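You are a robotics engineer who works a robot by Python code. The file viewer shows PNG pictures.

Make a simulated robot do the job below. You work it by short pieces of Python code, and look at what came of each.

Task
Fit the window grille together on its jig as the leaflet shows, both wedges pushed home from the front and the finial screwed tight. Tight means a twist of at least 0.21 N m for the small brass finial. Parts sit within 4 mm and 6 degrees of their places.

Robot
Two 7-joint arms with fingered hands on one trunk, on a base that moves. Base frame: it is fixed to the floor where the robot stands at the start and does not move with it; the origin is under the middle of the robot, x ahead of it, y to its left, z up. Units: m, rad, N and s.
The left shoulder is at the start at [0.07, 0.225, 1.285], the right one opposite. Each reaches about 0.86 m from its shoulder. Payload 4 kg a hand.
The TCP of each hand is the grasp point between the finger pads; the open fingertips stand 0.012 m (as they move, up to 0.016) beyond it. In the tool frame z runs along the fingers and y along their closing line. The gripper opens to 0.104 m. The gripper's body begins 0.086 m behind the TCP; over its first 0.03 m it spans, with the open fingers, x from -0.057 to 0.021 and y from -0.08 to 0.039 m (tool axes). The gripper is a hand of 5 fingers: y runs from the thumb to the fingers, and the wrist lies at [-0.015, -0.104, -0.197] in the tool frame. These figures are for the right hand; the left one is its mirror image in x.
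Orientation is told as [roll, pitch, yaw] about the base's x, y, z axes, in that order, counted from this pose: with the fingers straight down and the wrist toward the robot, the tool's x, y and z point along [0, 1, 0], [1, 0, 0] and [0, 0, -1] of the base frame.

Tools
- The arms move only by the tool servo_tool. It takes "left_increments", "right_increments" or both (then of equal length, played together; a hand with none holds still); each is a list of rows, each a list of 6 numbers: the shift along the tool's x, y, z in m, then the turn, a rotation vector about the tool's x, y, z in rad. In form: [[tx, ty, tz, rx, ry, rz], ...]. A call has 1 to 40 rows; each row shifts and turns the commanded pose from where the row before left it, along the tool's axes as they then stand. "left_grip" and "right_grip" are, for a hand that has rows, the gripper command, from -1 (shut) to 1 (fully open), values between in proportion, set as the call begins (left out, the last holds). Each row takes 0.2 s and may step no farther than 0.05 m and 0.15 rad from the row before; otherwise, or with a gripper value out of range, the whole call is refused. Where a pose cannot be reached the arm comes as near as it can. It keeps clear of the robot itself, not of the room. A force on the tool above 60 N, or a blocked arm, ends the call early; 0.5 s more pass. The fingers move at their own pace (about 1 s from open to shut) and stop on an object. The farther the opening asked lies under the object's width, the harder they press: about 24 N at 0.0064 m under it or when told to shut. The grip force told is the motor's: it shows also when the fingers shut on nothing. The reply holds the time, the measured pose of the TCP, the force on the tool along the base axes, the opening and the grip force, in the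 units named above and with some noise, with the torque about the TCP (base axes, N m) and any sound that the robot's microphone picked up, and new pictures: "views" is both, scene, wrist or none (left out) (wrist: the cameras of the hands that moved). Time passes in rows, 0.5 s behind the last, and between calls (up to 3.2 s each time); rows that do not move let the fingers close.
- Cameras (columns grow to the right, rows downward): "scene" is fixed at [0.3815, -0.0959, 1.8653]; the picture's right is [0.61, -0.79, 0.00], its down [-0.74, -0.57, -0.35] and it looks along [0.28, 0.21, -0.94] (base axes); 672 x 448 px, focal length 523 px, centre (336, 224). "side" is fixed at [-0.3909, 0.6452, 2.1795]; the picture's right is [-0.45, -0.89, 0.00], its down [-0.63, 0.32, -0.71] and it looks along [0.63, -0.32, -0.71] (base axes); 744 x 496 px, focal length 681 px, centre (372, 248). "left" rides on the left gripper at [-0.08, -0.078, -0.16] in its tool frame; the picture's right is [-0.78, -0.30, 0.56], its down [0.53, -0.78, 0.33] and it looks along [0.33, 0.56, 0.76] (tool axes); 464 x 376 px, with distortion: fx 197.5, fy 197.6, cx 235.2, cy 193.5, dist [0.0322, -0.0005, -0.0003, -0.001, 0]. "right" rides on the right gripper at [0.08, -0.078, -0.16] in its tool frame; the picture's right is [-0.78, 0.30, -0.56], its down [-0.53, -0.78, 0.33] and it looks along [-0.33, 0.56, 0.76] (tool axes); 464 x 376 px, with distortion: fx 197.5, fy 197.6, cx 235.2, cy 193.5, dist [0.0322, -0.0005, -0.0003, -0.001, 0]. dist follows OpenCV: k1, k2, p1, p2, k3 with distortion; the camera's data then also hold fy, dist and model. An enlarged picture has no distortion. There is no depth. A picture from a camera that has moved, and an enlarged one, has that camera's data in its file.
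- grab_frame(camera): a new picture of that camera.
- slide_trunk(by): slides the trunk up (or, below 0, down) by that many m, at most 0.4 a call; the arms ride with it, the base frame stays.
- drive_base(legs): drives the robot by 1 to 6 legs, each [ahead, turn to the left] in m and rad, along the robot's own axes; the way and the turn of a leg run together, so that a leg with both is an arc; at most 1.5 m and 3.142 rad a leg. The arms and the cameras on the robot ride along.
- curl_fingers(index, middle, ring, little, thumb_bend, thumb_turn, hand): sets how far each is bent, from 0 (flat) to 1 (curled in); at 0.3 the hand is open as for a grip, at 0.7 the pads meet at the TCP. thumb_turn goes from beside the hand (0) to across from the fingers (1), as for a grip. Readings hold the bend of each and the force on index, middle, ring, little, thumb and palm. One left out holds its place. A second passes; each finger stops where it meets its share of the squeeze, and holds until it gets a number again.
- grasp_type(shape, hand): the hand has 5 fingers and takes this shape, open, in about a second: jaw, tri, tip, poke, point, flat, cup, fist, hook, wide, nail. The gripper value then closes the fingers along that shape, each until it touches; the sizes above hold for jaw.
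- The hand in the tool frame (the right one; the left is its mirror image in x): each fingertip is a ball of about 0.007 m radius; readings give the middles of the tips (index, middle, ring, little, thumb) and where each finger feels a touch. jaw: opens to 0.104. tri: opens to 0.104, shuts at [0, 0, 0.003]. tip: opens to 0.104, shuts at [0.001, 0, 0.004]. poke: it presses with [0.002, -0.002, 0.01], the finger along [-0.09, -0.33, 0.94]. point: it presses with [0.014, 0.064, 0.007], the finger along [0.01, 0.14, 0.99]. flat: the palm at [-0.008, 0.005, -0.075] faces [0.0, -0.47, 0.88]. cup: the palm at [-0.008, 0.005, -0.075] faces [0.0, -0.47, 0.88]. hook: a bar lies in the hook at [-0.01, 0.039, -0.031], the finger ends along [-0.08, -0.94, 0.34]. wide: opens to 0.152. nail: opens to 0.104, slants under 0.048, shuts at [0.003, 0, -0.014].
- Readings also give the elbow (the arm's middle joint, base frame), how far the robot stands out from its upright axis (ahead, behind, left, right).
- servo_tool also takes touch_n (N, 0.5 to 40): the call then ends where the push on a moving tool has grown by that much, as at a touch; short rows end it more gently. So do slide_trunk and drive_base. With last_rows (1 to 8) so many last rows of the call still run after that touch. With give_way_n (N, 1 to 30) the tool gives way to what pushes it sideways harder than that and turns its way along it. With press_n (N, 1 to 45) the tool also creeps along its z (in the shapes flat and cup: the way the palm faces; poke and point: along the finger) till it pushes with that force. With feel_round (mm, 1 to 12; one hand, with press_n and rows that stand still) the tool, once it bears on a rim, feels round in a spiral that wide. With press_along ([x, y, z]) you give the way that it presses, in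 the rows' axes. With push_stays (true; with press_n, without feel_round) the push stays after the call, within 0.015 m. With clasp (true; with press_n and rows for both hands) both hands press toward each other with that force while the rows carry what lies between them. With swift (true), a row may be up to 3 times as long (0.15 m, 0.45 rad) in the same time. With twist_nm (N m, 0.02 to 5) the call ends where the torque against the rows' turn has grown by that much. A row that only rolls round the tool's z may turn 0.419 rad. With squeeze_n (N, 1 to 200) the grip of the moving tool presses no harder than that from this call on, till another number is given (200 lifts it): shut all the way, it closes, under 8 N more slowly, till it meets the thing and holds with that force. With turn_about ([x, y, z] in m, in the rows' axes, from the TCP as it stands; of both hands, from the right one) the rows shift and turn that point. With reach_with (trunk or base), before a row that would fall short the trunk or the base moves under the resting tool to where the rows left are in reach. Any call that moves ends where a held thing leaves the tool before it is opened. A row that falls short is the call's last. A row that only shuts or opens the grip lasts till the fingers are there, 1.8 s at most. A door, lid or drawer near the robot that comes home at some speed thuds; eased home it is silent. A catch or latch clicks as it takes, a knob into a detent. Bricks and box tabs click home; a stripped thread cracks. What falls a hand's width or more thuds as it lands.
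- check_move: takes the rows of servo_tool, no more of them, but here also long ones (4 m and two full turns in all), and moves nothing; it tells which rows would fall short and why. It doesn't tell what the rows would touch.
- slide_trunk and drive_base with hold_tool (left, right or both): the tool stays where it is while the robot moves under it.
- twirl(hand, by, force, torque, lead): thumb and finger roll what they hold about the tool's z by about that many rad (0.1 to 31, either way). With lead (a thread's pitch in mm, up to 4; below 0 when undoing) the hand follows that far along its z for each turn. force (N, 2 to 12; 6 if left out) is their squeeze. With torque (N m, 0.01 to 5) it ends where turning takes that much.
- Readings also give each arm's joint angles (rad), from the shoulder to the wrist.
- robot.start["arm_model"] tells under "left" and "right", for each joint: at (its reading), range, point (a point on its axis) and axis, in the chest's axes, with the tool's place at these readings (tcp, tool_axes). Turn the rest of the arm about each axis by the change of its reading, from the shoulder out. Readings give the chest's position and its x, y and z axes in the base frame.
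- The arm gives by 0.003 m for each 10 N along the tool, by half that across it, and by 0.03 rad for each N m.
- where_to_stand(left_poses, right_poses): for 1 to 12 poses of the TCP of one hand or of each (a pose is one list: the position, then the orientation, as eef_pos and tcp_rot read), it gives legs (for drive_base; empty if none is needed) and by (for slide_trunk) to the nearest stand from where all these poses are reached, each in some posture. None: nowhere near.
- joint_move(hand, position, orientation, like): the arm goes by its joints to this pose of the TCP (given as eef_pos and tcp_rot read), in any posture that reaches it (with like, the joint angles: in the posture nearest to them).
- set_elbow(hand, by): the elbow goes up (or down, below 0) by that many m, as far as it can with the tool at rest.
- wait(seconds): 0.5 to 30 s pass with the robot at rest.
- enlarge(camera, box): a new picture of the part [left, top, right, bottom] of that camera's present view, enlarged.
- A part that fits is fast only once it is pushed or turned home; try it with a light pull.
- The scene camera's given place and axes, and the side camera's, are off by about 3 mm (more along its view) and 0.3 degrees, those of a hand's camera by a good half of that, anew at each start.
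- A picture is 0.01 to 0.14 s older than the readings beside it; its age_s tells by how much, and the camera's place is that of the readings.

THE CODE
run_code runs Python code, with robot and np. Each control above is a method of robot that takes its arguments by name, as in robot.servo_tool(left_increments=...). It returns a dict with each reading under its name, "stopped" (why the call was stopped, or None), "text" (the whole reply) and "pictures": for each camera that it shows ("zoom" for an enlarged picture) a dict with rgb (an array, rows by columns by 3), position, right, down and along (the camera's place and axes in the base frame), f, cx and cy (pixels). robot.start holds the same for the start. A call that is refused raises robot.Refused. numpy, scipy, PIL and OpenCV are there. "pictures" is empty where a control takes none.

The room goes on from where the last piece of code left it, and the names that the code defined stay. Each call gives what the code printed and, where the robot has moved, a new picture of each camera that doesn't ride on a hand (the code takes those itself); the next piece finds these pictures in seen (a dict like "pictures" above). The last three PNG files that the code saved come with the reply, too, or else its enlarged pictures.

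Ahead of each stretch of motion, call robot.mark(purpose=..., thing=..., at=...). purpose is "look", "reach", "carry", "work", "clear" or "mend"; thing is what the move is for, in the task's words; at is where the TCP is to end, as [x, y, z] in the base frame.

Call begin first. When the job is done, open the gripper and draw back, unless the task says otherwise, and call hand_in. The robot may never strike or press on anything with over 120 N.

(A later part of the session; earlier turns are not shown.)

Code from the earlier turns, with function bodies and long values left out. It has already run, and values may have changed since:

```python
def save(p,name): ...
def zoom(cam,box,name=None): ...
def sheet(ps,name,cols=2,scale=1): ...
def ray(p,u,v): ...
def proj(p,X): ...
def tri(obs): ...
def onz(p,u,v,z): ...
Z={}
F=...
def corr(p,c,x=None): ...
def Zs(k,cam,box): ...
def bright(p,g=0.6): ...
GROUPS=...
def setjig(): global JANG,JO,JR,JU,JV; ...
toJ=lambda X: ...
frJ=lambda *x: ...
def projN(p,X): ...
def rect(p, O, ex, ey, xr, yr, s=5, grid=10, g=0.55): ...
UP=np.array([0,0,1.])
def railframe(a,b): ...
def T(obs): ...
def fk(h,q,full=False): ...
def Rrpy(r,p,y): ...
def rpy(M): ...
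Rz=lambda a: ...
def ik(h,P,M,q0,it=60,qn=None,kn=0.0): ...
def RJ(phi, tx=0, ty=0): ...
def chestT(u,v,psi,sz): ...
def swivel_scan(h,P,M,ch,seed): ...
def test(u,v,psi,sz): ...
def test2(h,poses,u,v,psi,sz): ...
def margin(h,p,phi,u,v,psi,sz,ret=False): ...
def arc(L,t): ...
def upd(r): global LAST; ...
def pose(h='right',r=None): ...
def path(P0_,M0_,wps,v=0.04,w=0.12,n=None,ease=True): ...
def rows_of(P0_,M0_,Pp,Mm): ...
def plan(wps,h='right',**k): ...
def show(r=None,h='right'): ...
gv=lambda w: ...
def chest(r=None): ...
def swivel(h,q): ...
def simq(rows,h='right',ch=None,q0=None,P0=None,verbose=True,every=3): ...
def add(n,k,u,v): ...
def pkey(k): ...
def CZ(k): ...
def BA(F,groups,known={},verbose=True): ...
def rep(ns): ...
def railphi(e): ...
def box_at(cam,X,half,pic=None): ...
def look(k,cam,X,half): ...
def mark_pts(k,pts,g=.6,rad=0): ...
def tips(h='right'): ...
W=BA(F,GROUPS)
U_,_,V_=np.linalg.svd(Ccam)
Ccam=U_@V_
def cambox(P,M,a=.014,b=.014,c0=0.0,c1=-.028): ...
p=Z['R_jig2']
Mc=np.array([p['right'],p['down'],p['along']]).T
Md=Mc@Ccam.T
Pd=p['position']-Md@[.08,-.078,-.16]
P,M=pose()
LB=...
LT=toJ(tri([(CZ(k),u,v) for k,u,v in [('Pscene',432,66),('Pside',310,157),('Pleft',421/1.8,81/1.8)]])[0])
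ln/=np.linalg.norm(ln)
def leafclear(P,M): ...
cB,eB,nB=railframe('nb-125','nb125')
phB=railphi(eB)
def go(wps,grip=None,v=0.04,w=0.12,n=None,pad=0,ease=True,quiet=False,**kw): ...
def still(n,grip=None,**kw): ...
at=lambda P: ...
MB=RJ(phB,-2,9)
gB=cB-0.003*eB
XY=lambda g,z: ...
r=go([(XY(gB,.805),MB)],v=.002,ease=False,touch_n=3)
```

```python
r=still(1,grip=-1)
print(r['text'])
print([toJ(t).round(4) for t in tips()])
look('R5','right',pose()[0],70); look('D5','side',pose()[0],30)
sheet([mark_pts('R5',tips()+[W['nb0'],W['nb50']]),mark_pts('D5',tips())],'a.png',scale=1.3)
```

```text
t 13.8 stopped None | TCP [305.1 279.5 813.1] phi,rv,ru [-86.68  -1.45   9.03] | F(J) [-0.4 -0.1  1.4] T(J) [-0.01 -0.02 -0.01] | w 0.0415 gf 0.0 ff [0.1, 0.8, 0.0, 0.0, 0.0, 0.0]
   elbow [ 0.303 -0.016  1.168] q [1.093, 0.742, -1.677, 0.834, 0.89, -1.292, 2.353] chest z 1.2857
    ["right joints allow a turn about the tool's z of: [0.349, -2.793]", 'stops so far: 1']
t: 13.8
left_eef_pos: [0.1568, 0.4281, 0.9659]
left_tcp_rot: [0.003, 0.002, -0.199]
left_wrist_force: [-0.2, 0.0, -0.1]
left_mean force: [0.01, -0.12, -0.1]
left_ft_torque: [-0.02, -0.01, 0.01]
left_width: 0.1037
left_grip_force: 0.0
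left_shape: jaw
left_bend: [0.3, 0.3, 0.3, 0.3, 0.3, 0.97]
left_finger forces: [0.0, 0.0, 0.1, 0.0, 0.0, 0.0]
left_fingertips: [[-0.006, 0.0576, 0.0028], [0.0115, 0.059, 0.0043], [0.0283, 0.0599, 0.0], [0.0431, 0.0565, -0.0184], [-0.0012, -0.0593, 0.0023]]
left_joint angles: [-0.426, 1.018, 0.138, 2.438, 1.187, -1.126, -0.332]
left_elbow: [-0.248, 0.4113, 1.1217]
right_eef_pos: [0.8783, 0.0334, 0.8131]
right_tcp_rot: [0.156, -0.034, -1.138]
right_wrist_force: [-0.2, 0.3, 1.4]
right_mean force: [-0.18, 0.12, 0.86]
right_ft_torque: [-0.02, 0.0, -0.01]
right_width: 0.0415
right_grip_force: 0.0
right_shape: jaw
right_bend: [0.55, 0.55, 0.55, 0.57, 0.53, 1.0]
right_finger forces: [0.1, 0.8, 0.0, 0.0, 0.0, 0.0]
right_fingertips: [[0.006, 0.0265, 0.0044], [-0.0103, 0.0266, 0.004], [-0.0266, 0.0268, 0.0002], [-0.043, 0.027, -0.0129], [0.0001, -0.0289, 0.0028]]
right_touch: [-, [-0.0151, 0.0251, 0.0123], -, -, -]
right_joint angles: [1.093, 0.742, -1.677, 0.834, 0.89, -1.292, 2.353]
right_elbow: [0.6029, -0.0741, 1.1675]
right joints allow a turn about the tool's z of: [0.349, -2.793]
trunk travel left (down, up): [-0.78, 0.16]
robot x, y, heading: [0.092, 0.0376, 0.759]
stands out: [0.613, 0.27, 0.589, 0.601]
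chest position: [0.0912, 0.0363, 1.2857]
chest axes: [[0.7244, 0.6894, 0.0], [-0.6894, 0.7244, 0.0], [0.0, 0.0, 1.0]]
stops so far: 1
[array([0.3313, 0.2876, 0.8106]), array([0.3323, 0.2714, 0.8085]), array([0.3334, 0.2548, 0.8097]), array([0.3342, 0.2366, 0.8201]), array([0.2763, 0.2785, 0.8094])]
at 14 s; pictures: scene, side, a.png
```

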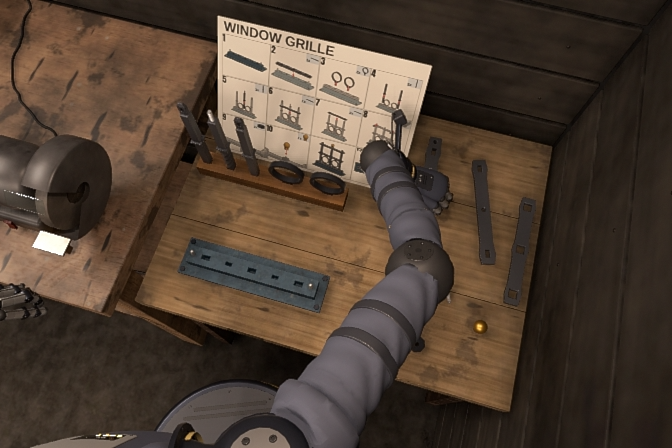

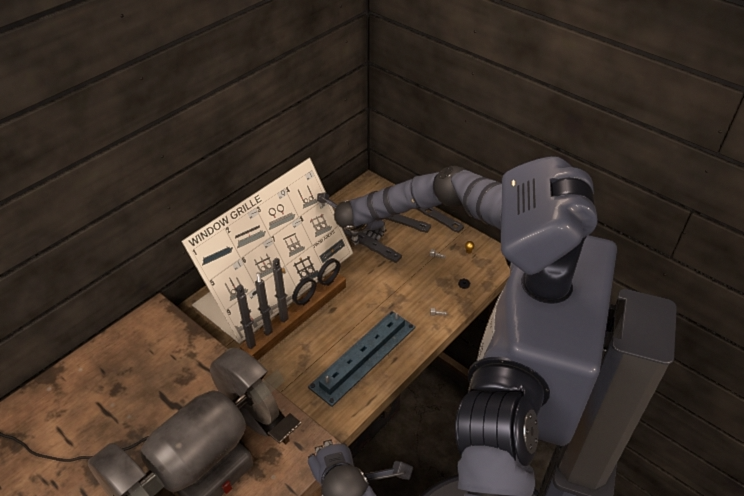

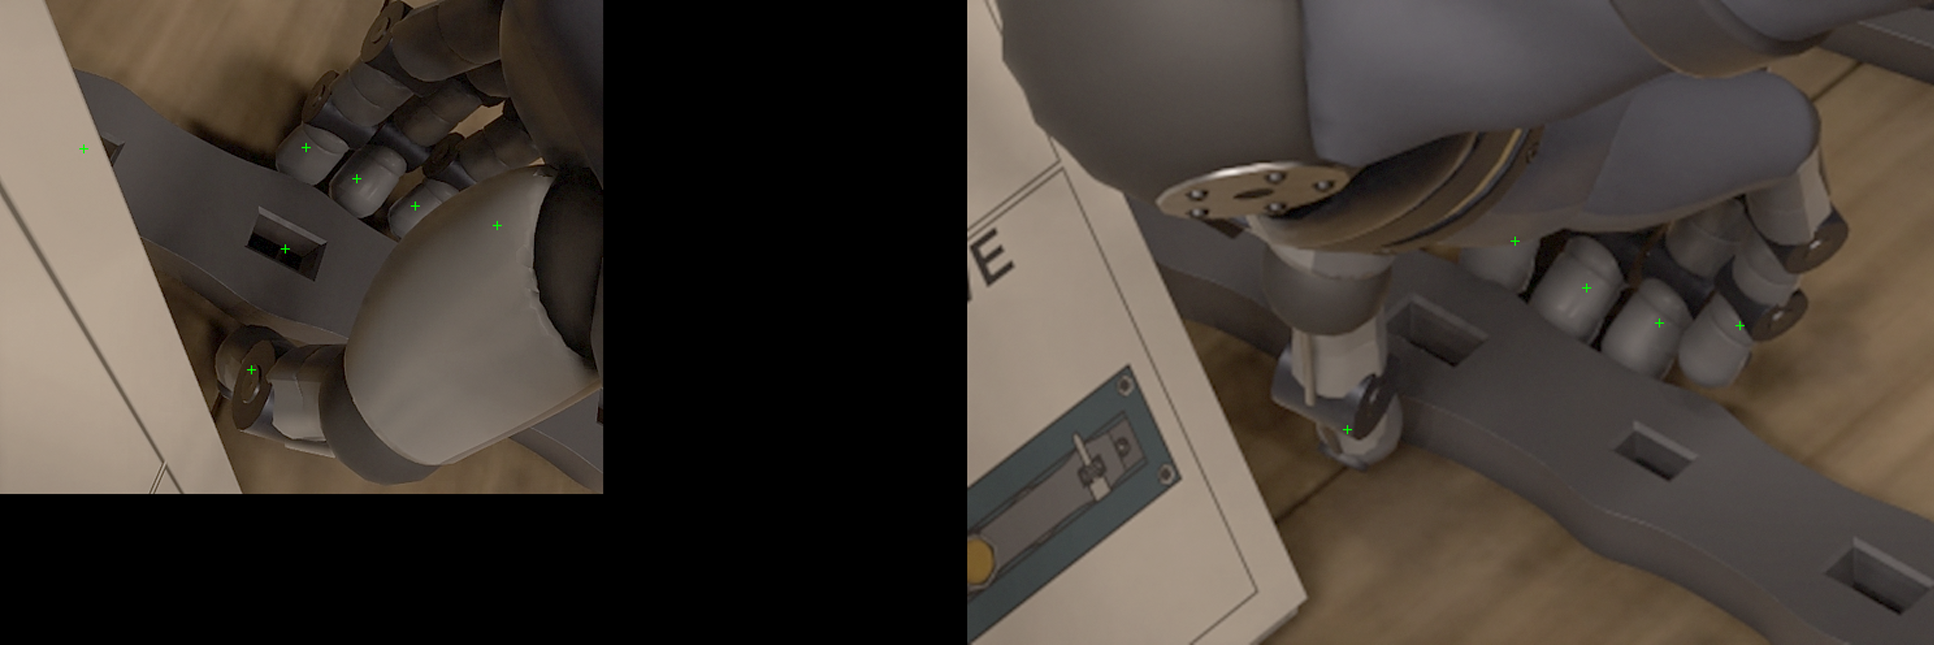

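```python
r=upd(robot.wait(seconds=0.5)); show(r)
print(r['right_fingertips'],r.get('right_touch'),r['right_bend'],r['right_mean force'])
print([toJ(t).round(4) for t in tips()])
look('R5','right',pose()[0],70); look('D5','side',pose()[0],30)
sheet([mark_pts('R5',tips()+[W['nb0'],W['nb50']]),mark_pts('D5',tips())],'a.png',scale=1.3)
```

```text
t 14.8 stopped None | TCP [304.6 277.9 814.6] phi,rv,ru [-86.57  -1.43   8.98] | F(J) [0.8 0.9 0.2] T(J) [-0.01 -0.04  0.1 ] | w 0.0269 gf 24.1 ff [9.4, 3.4, 3.5, 1.3, 14.8, 0.1]
   elbow [ 0.302 -0.014  1.164] q [1.093, 0.742, -1.677, 0.838, 0.888, -1.293, 2.353] chest z 1.2857
    ['stops so far: 1']
[[0.0056, 0.0207, 0.0047], [-0.0114, 0.0191, 0.0042], [-0.0285, 0.0191, 0.0013], [-0.0431, 0.0159, -0.0117], [-0.0005, -0.0217, 0.0031]] [[0.0071, 0.0157, 0.0046], [-0.0106, 0.0136, 0.0042], [-0.0278, 0.0139, 0.0], [-0.0465, 0.016, -0.005], [0.0016, -0.0176, 0.0029]] [0.59, 0.61, 0.61, 0.65, 0.59, 1.0] [0.42, -1.6, 1.13]
[array([0.3251, 0.2853, 0.8115]), array([0.3245, 0.2684, 0.8093]), array([0.3254, 0.251 , 0.8096]), array([0.3228, 0.2344, 0.82  ]), array([0.2831, 0.2767, 0.8107])]
at 15 s; pictures: scene, side, a.png
```

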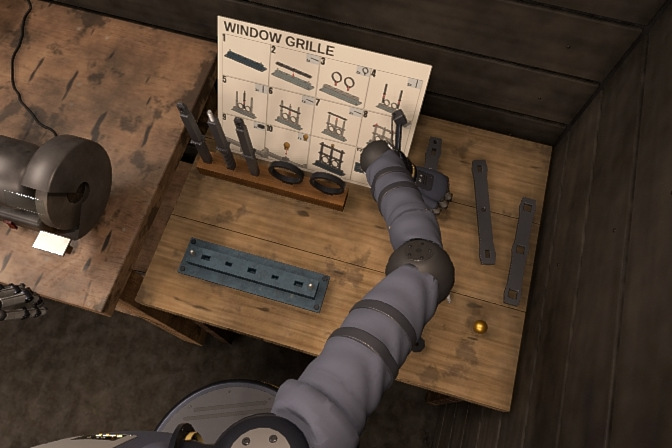

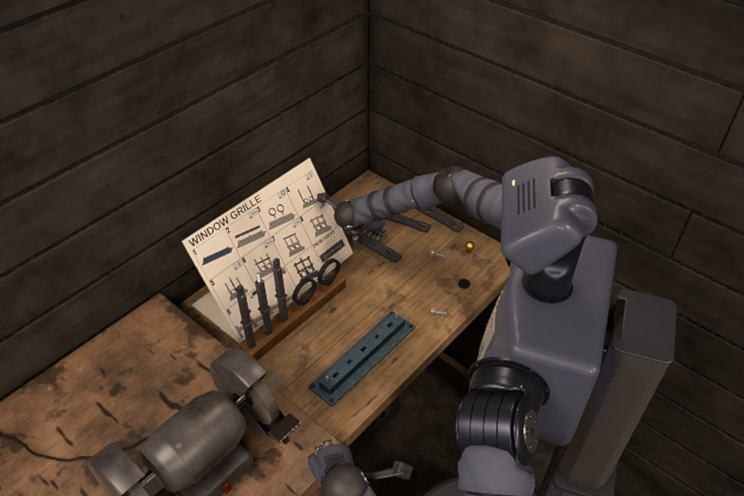

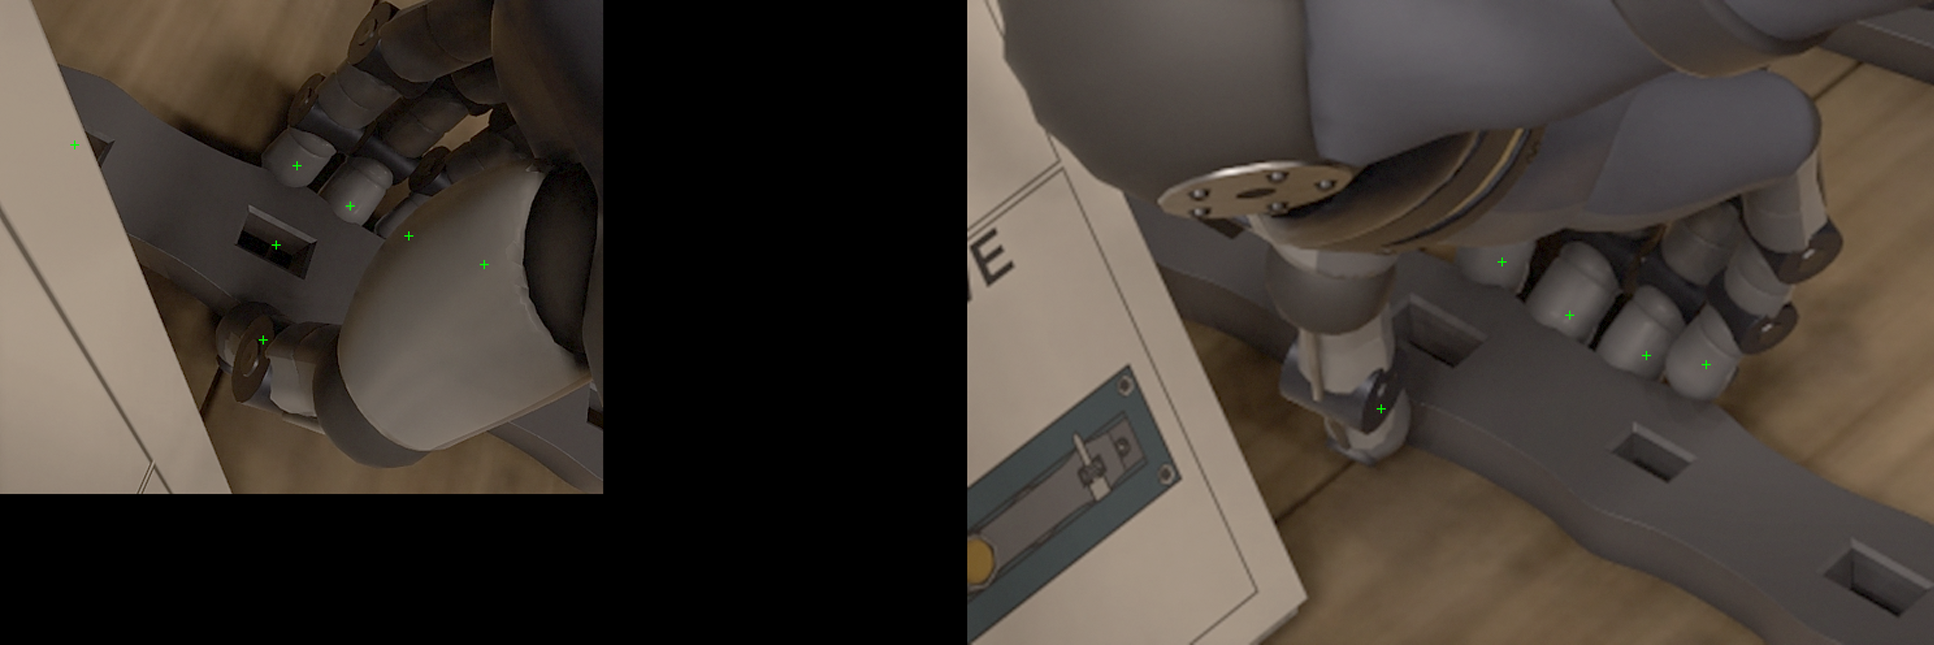

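```python
Pg,Mg=pose(); railP=Mg.T@(cB-Pg); railM=Mg.T@np.array([-eB,-nB,UP]).T   # rail frame (u along,v,z) in the tool
robot.mark(purpose='carry',thing='bottom rail',at=at(frJ(0,0,.846)))
r=go([(Pg+[0,0,.03],Mg)],v=.008,pad=2)
print(r['right_fingertips'],r.get('right_touch'),r.get('right_mean force'))
P,M=pose(); pts=[P+M@(railP+railM@[s,0,0]) for s in(-.125,-.1,-.05,0,.05,.1,.125)]
look('R5','right',pose()[0],110); look('D5','side',pose()[0],50)
sheet([mark_pts('R5',pts),mark_pts('D5',pts)],'a.png',scale=1.3)
```

```text
t 17.4 stopped None | TCP [305.  279.  843.6] phi,rv,ru [-86.76  -1.35   8.91] | F(J) [-0.7  0.4 -7. ] T(J) [ 0.01 -0.01  0.02] | w 0.0212 gf 23.7 ff [12.4, 5.7, 2.8, 0.7, 20.4, 0.0]
   elbow [ 0.321 -0.014  1.182] q [1.138, 0.806, -1.66, 0.956, 0.878, -1.367, 2.36] chest z 1.2847
    ["right joints allow a turn about the tool's z of: [0.524, -2.967]", 'stops so far: 1']
[[0.0056, 0.0207, 0.0047], [-0.0124, 0.0182, 0.0045], [-0.027, 0.0174, 0.0001], [-0.0431, 0.0147, -0.0135], [0.0016, -0.0224, 0.0023]] [[0.0059, 0.016, 0.0037], [-0.0106, 0.0131, 0.0045], [-0.0278, 0.0124, 0.0], [-0.0458, 0.014, -0.0051], [0.001, -0.0171, 0.0026]] [-0.2, 0.09, -6.85]
at 17 s; pictures: scene, side, a.png
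```

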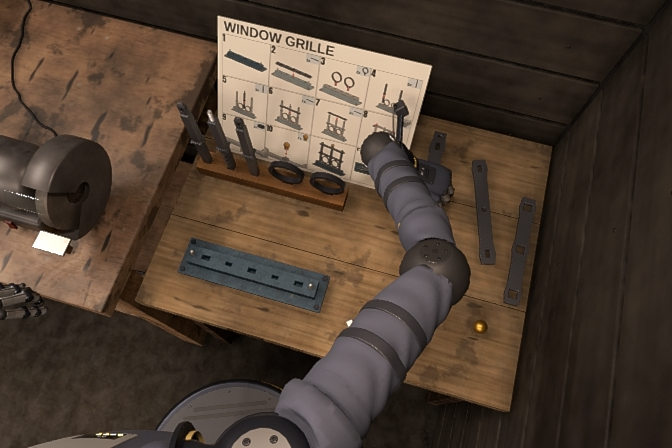

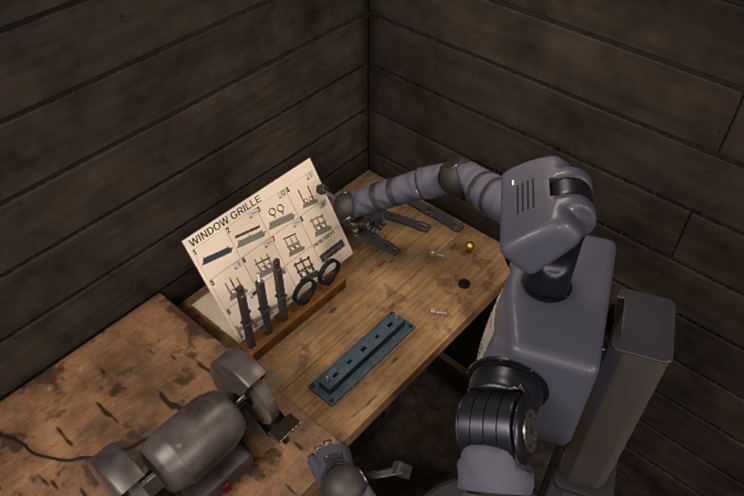

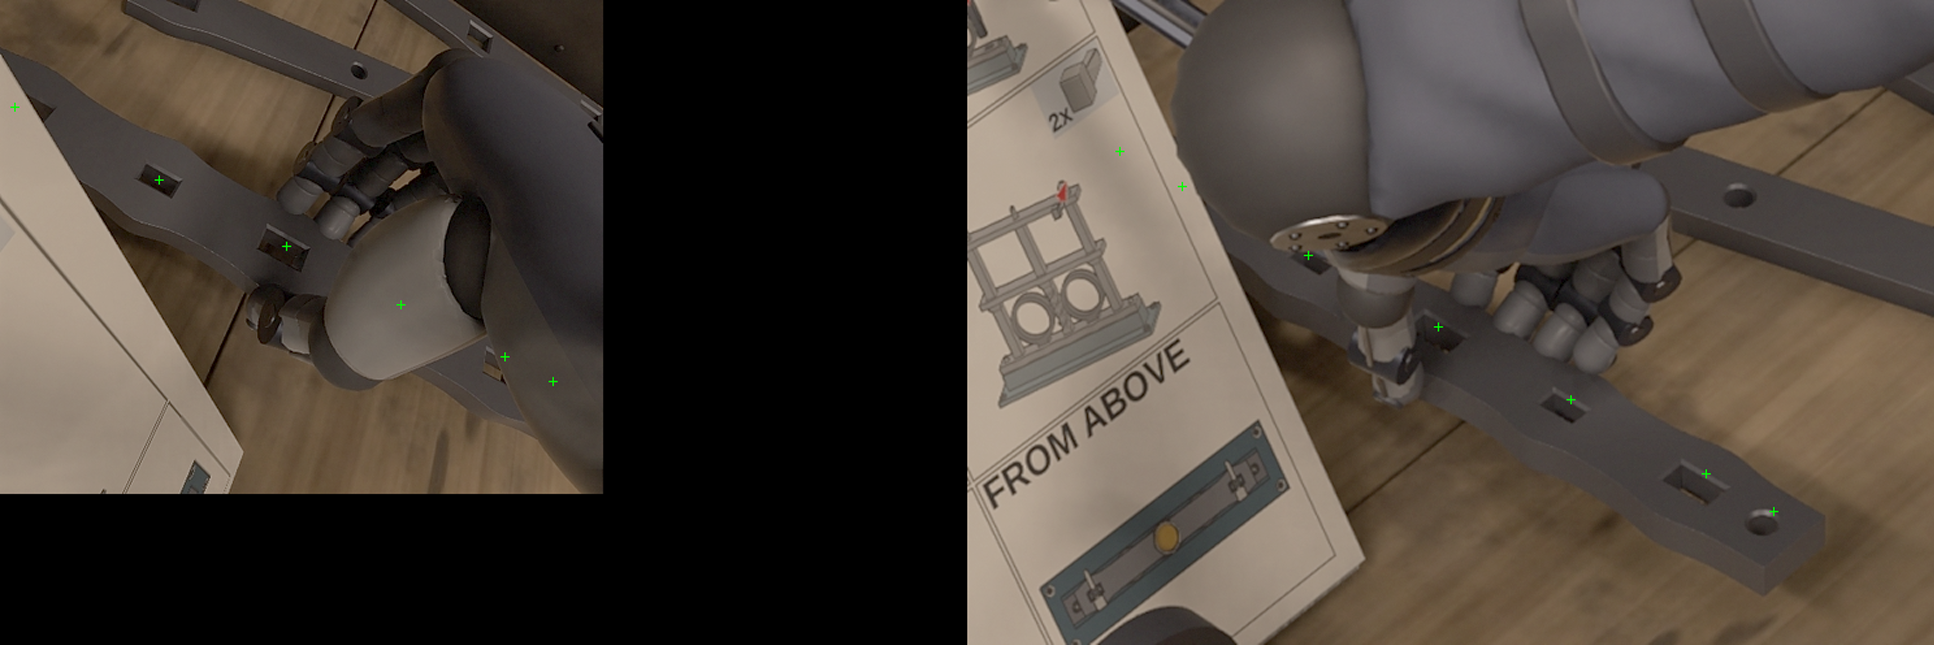

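```python
def hold_pose(objP,objM,X,Mw=None):
    Mw=JR if Mw is None else Mw
    M=Mw@objM.T; return X-M@objP,M
def turned(M,deg): return Rz(np.radians(deg))@M
Ph,Mh=hold_pose(railP,railM,frJ(0,0,.870))
wps=[(frJ(.30,.17,.868),turned(Mh,-82)),(frJ(.21,.04,.882),turned(Mh,-50)),(frJ(.07,.003,.882),turned(Mh,-10)),(Ph,Mh)]
rows=plan(wps,v=.03,w=.10); print(len(rows)); o=simq(rows,every=4); t=robot.check_move(right_increments=rows)['text']; print(t)
if t.startswith('every'):
    r=upd(robot.servo_tool(right_increments=rows+[[0.]*6]*2)); show(r)
    print(r['right_fingertips'],r.get('right_touch'),r.get('right_mean force'))
    P,M=pose(); pts=[P+M@(railP+railM@[s,0,0]) for s in(-.125,-.1,-.05,0,.05,.1,.125)]
    look('R5','right',P+M@[.05,0,0],125); look('D5','side',P,65); look('S5','scene',P,85); look('L5','left',P,75)
    sheet([mark_pts(k,pts+[W['pinL'],W['pinR']]) for k in['R5','L5']],'a.png',scale=2)
    sheet([mark_pts(k,pts+[W['pinL'],W['pinR']]) for k in['D5','S5']],'b.png',scale=1.3)
```

```text
21
   0 tcp [0.305 0.27  0.846] elb [ 0.333 -0.018  1.185] umax 0.336 sw 104 q [ 1.14  0.84 -1.66  1.03  0.87 -1.39  2.39] err 0.0
   4 tcp [0.299 0.166 0.869] elb [ 0.41  -0.06   1.213] umax 0.417 sw 105 q [ 1.13  1.12 -1.71  1.65  0.77 -1.53  2.61] err 0.0
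   8 tcp [0.24  0.063 0.881] elb [ 0.436 -0.084  1.22 ] umax 0.45 sw 105 q [ 1.09  1.23 -1.81  2.13  0.5  -1.59  2.64] err 0.0
   12 tcp [0.167 0.022 0.882] elb [ 0.417 -0.07   1.205] umax 0.439 sw 102 q [ 1.07  1.14 -1.89  2.28  0.29 -1.59  2.51] err 0.0
   16 tcp [0.087 0.005 0.882] elb [ 0.382 -0.045  1.191] umax 0.413 sw 98 q [ 1.1   1.01 -1.95  2.3   0.18 -1.51  2.3 ] err 0.0
   20 tcp [0.005 0.    0.873] elb [ 0.324 -0.017  1.175] umax 0.361 sw 94 q [ 1.13  0.81 -1.95  2.2   0.2  -1.43  2.17] err 0.0
every row is in reach
right fingertips at the last pose, as now bent (base frame): [[0.524, 0.222, 0.868], [0.528, 0.205, 0.865], [0.533, 0.19, 0.867], [0.536, 0.172, 0.877], [0.486, 0.201, 0.867]]
t 22.5 stopped stopped in row 23 (right hand): the held thing left the tool; the commanded pose is now the measured one | TCP [  2.1  -1.1 873.1] phi,rv,ru [0.43 8.96 2.22] | F(J) [-0.1  0.2  0.4] T(J) [0.03 0.01 0.03] | w 0.0083 gf 23.7 ff [0.1, 0.1, 0.1, 0.0, 0.0, 0.0]
   elbow [ 0.322 -0.018  1.176] q [1.141, 0.806, -1.953, 2.206, 0.192, -1.435, 2.171] chest z 1.2827
    ["right joints allow a turn about the tool's z of: [1.222, -6.283]", 'stops so far: 1', 'stopped in row 23 (right hand): the held thing left the tool; the commanded pose is now the measured one']
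[[0.0053, 0.0068, 0.0019], [-0.0114, 0.0072, 0.0011], [-0.0268, 0.011, -0.0003], [-0.0429, 0.0093, -0.0114], [-0.0006, 0.0012, -0.0031]] None [0.27, -1.29, -1.07]
at 23 s; pictures: scene, side, a.png, b.png
```

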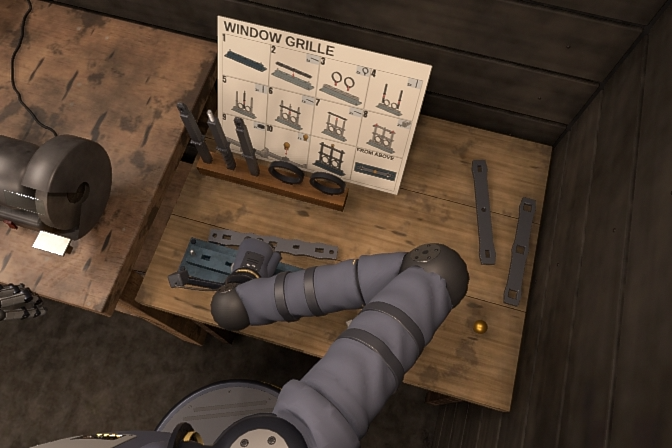

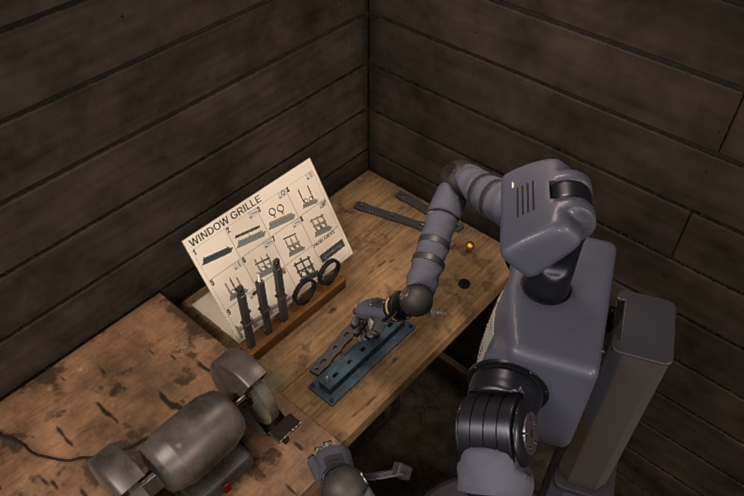

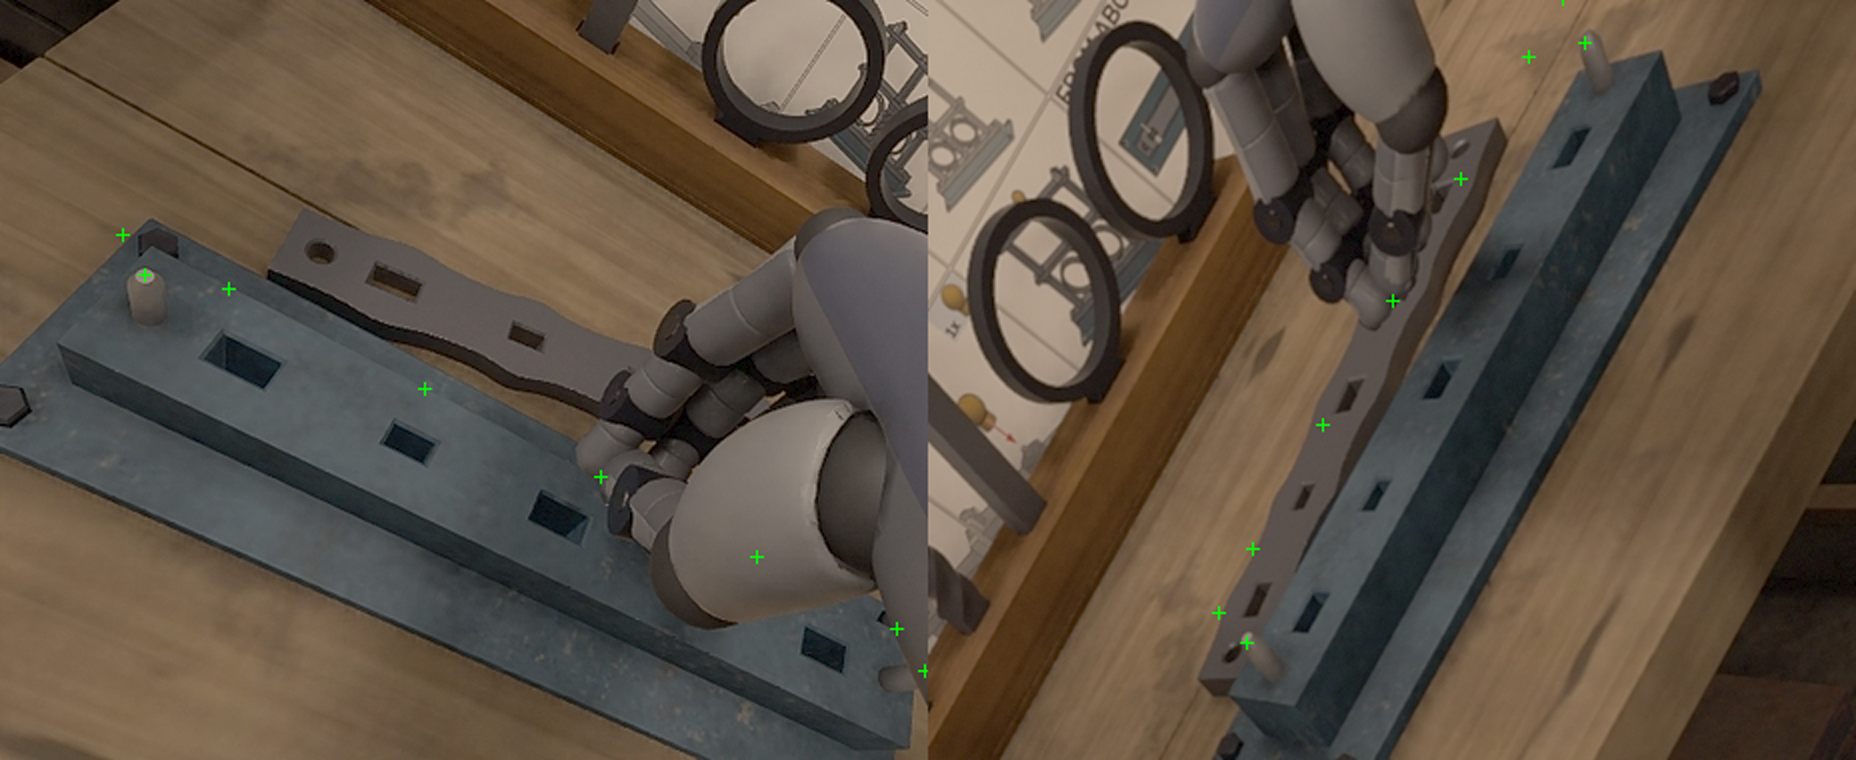

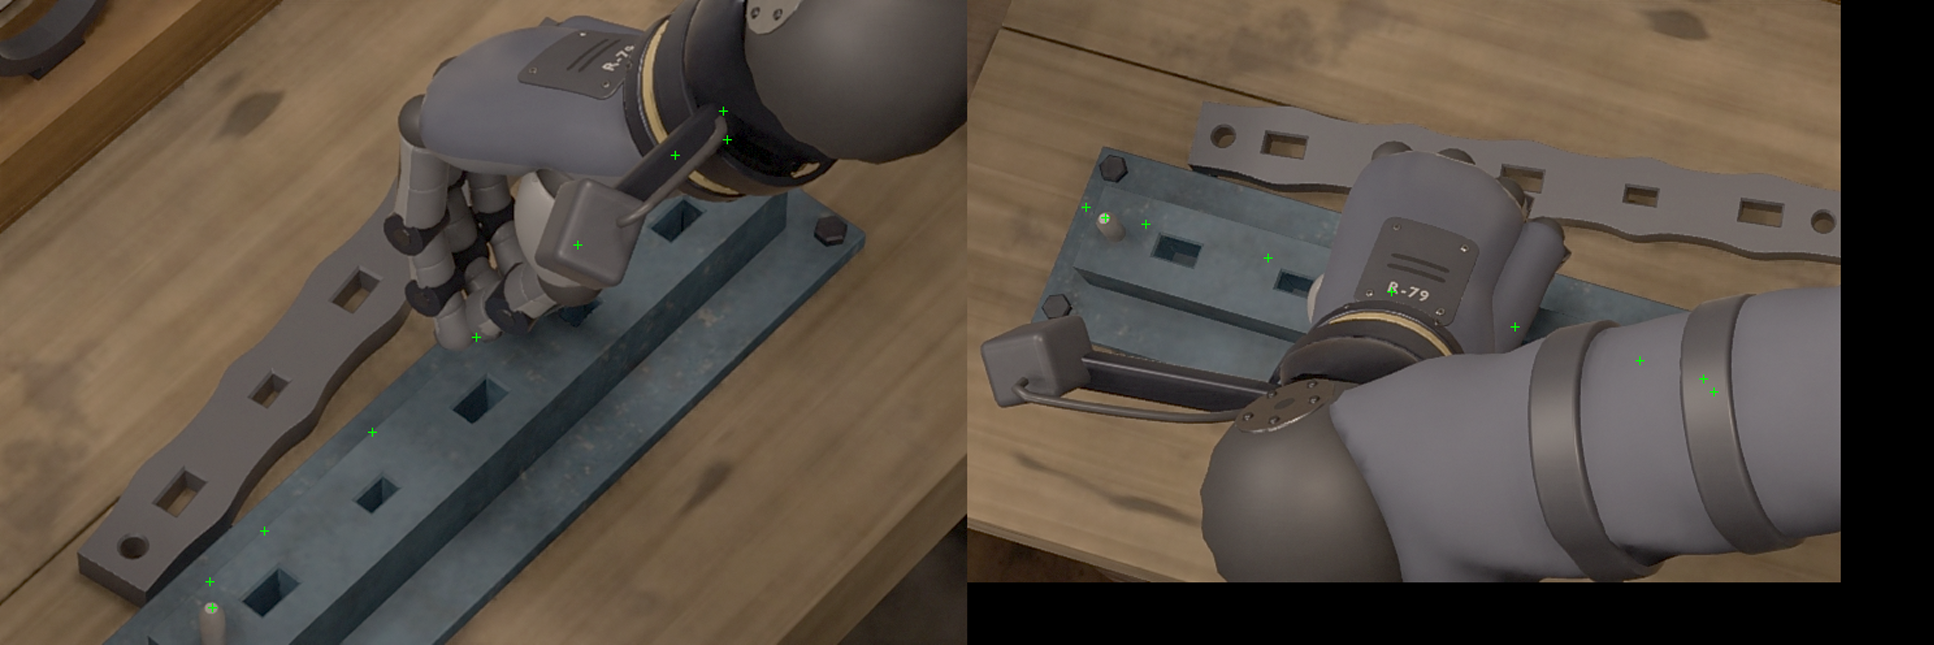

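```python
Zs('S8','scene',[200,210,350,310]); Zs('R8','right',[120,120,300,270]); Zs('D8','side',[300,315,390,385])
O=frJ(0,0,.812)
sheet([rect(CZ(k),O,JU,JV,(-140,190),(10,110),s=5) for k in ['S8','R8','D8']],'a.png',cols=1)
P,M=pose(); look('L8','left',P+M@[0,0,-.02],26); look('D9','side',P+M@[0,0,-.02],20); look('R9','right',P,36)
sheet([mark_pts(k,tips(),.5) for k in ['L8','D9','R9']],'b.png',scale=1.3)
```

```text
at 23 s; pictures: a.png, b.png
```

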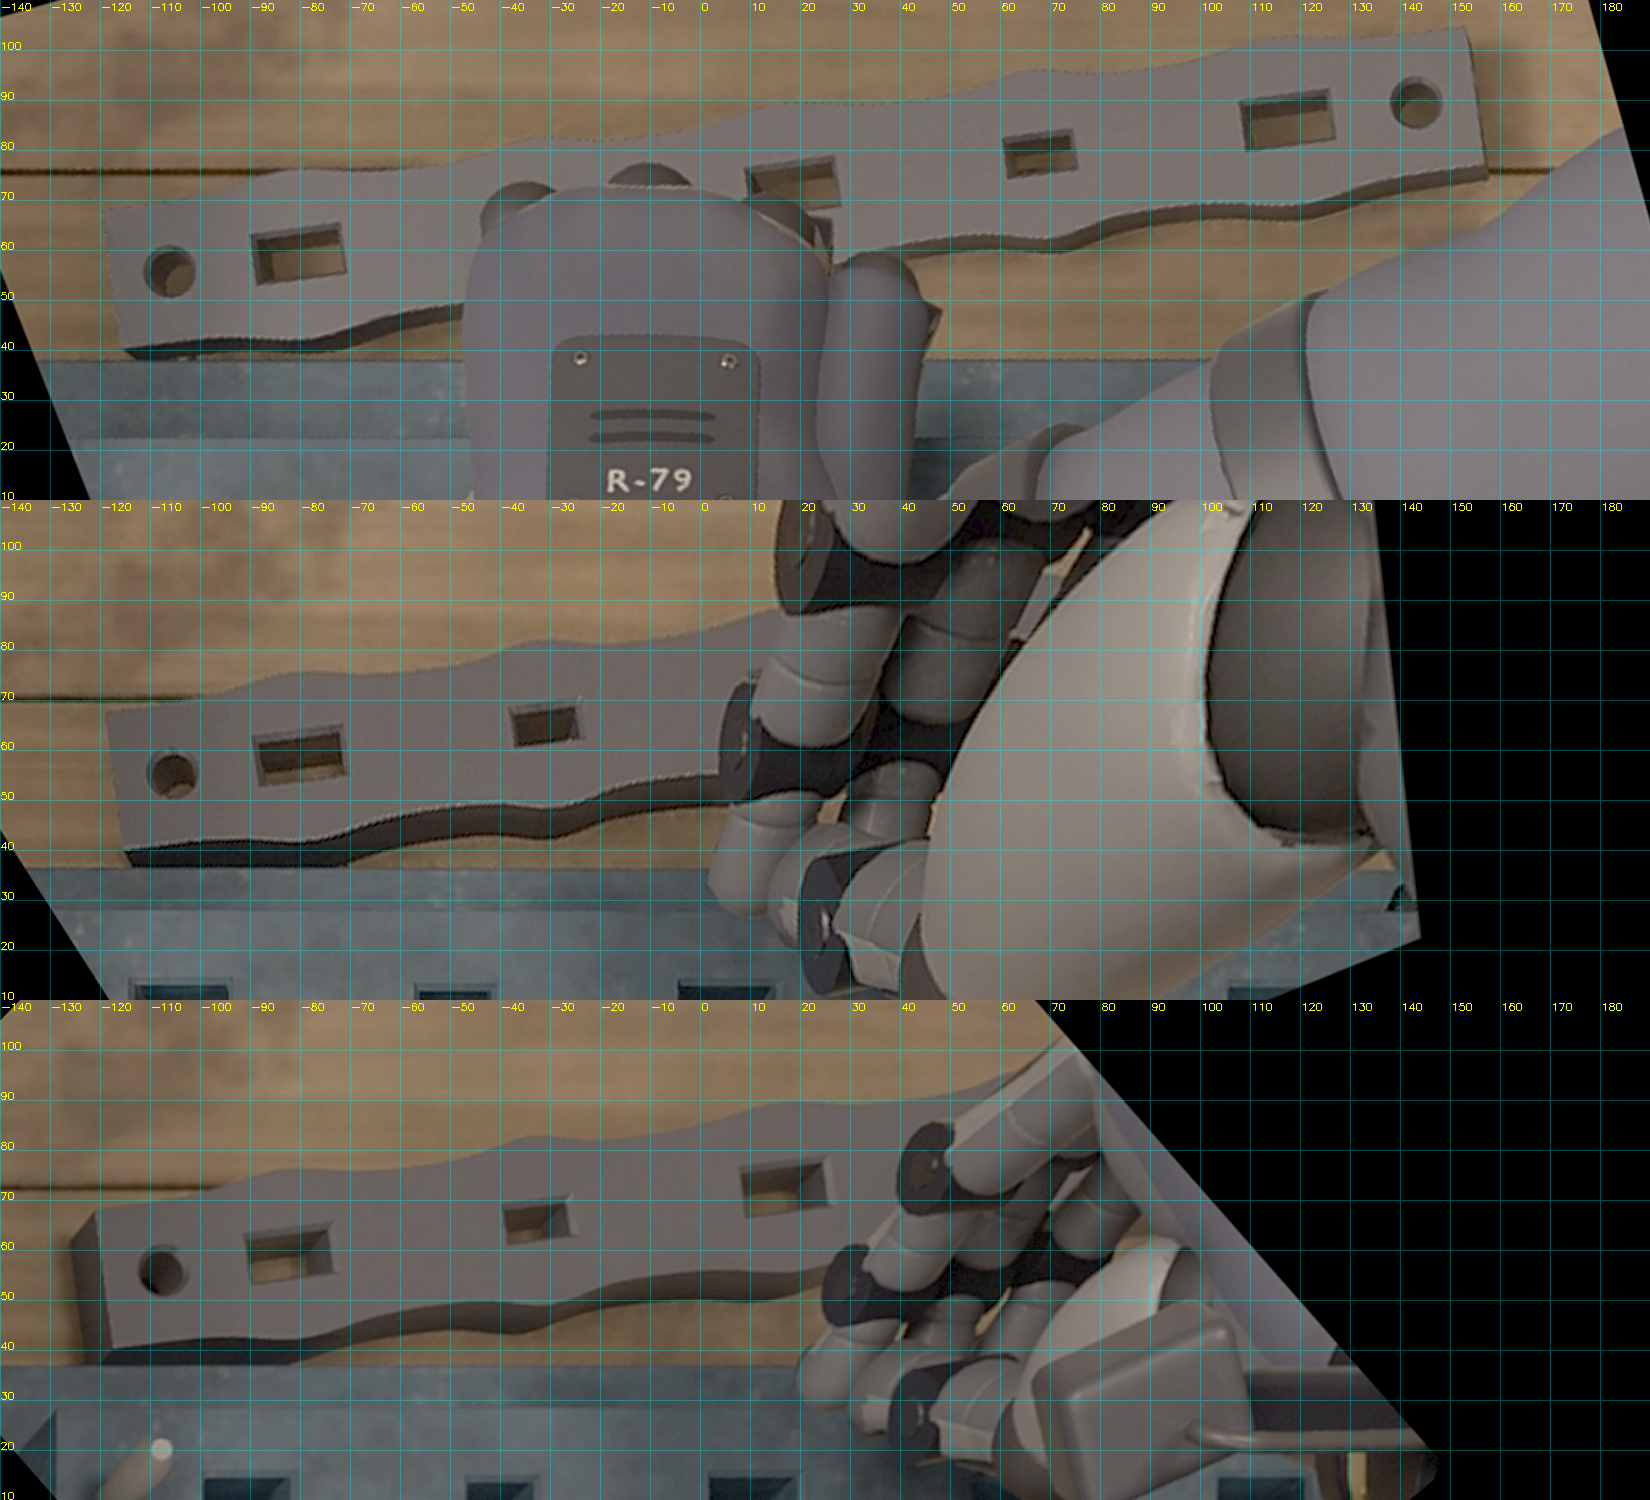

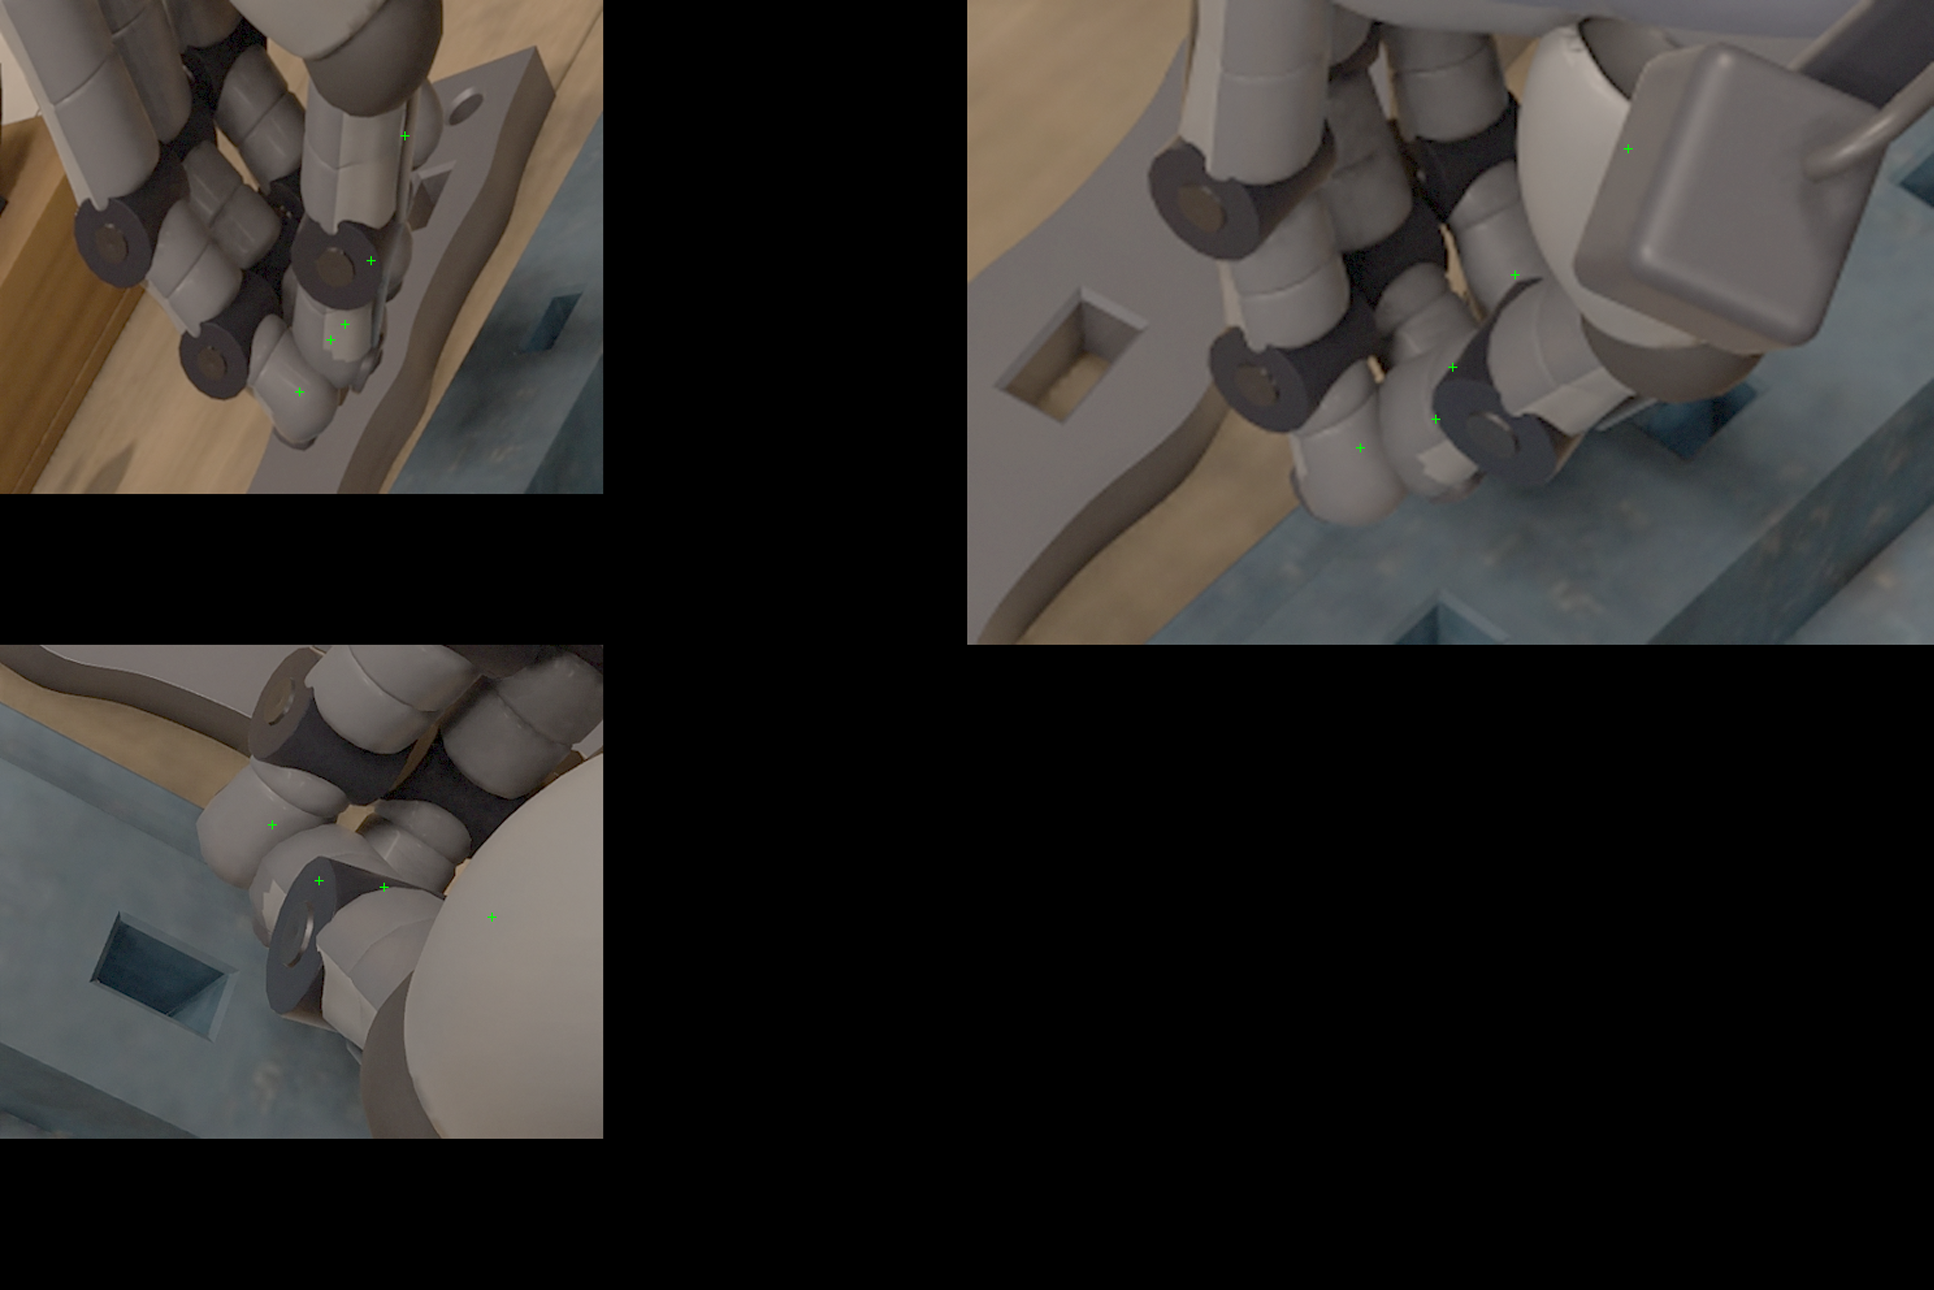

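```python
hl,hr=frJ(-.106,.0557,.812),frJ(.143,.0896,.812)
cB=(hl+hr)/2; eB=(hl-hr)/np.linalg.norm(hl-hr); nB=np.cross(UP,eB); phB=railphi(eB)%360; print(phB)
MB=RJ(phB,-2,0); gB=cB-0.003*eB-0.001*nB
robot.mark(purpose='mend',thing='bottom rail',at=at(XY(gB,.812)))
r=upd(robot.grasp_type(shape='nail',hand='right')); print(r['right_fingertips'],r['right_bend'])
r=go([(XY(gB,.866)-0.012*JV,MB),(XY(gB,.832),MB)],grip=gv(.042),v=.02,pad=1)
print(r['right_fingertips'],r['right_bend']); print([toJ(t).round(4) for t in tips()])
P,M=pose(); look('L8','left',P+M@[0,0,-.01],26); look('D9','side',P+M@[0,0,-.01],22); look('R9','right',P,50);look('S9','scene',P,30)
sheet([mark_pts(k,tips()+[cB],.5) for k in ['L8','D9','R9','S9']],'b.png',scale=1.2)
```

```text
7.752843683110541
[[0.001, 0.0558, 0.0026], [-0.0096, -0.0041, -0.0462], [-0.0255, -0.0064, -0.0524], [-0.0352, -0.0092, -0.0572], [0.001, -0.0562, 0.0032]] [0.32, 0.92, 0.93, 0.94, 0.32, 0.98]
t 25.9 stopped None | TCP [ 22.7  74.7 832.7] phi,rv,ru [7.59 0.81 2.15] | F(J) [-0.1 -0.2  0.5] T(J) [-0.01 -0.03  0.01] | w 0.0428 gf 0.1 ff [0.0, 0.0, 0.1, 0.0, 0.1, 0.1]
   elbow [ 0.321 -0.01   1.185] q [1.183, 0.799, -1.977, 1.93, 0.264, -1.189, 1.922] chest z 1.2843
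    ["right joints allow a turn about the tool's z of: [1.745, -1.396]", 'stops so far: 1']
[[0.0013, 0.0286, -0.0138], [-0.0099, -0.0039, -0.0468], [-0.0258, -0.0074, -0.0549], [-0.0369, -0.008, -0.0615], [0.0012, -0.0288, -0.0154]] [0.63, 0.93, 0.95, 0.96, 0.41, 1.0]
[array([0.0178, 0.1023, 0.8476]), array([0.0337, 0.0704, 0.8792]), array([0.05  , 0.0687, 0.887 ]), array([0.0612, 0.0693, 0.8935]), array([0.0255, 0.0454, 0.847 ])]
at 26 s; pictures: scene, side, b.png
```

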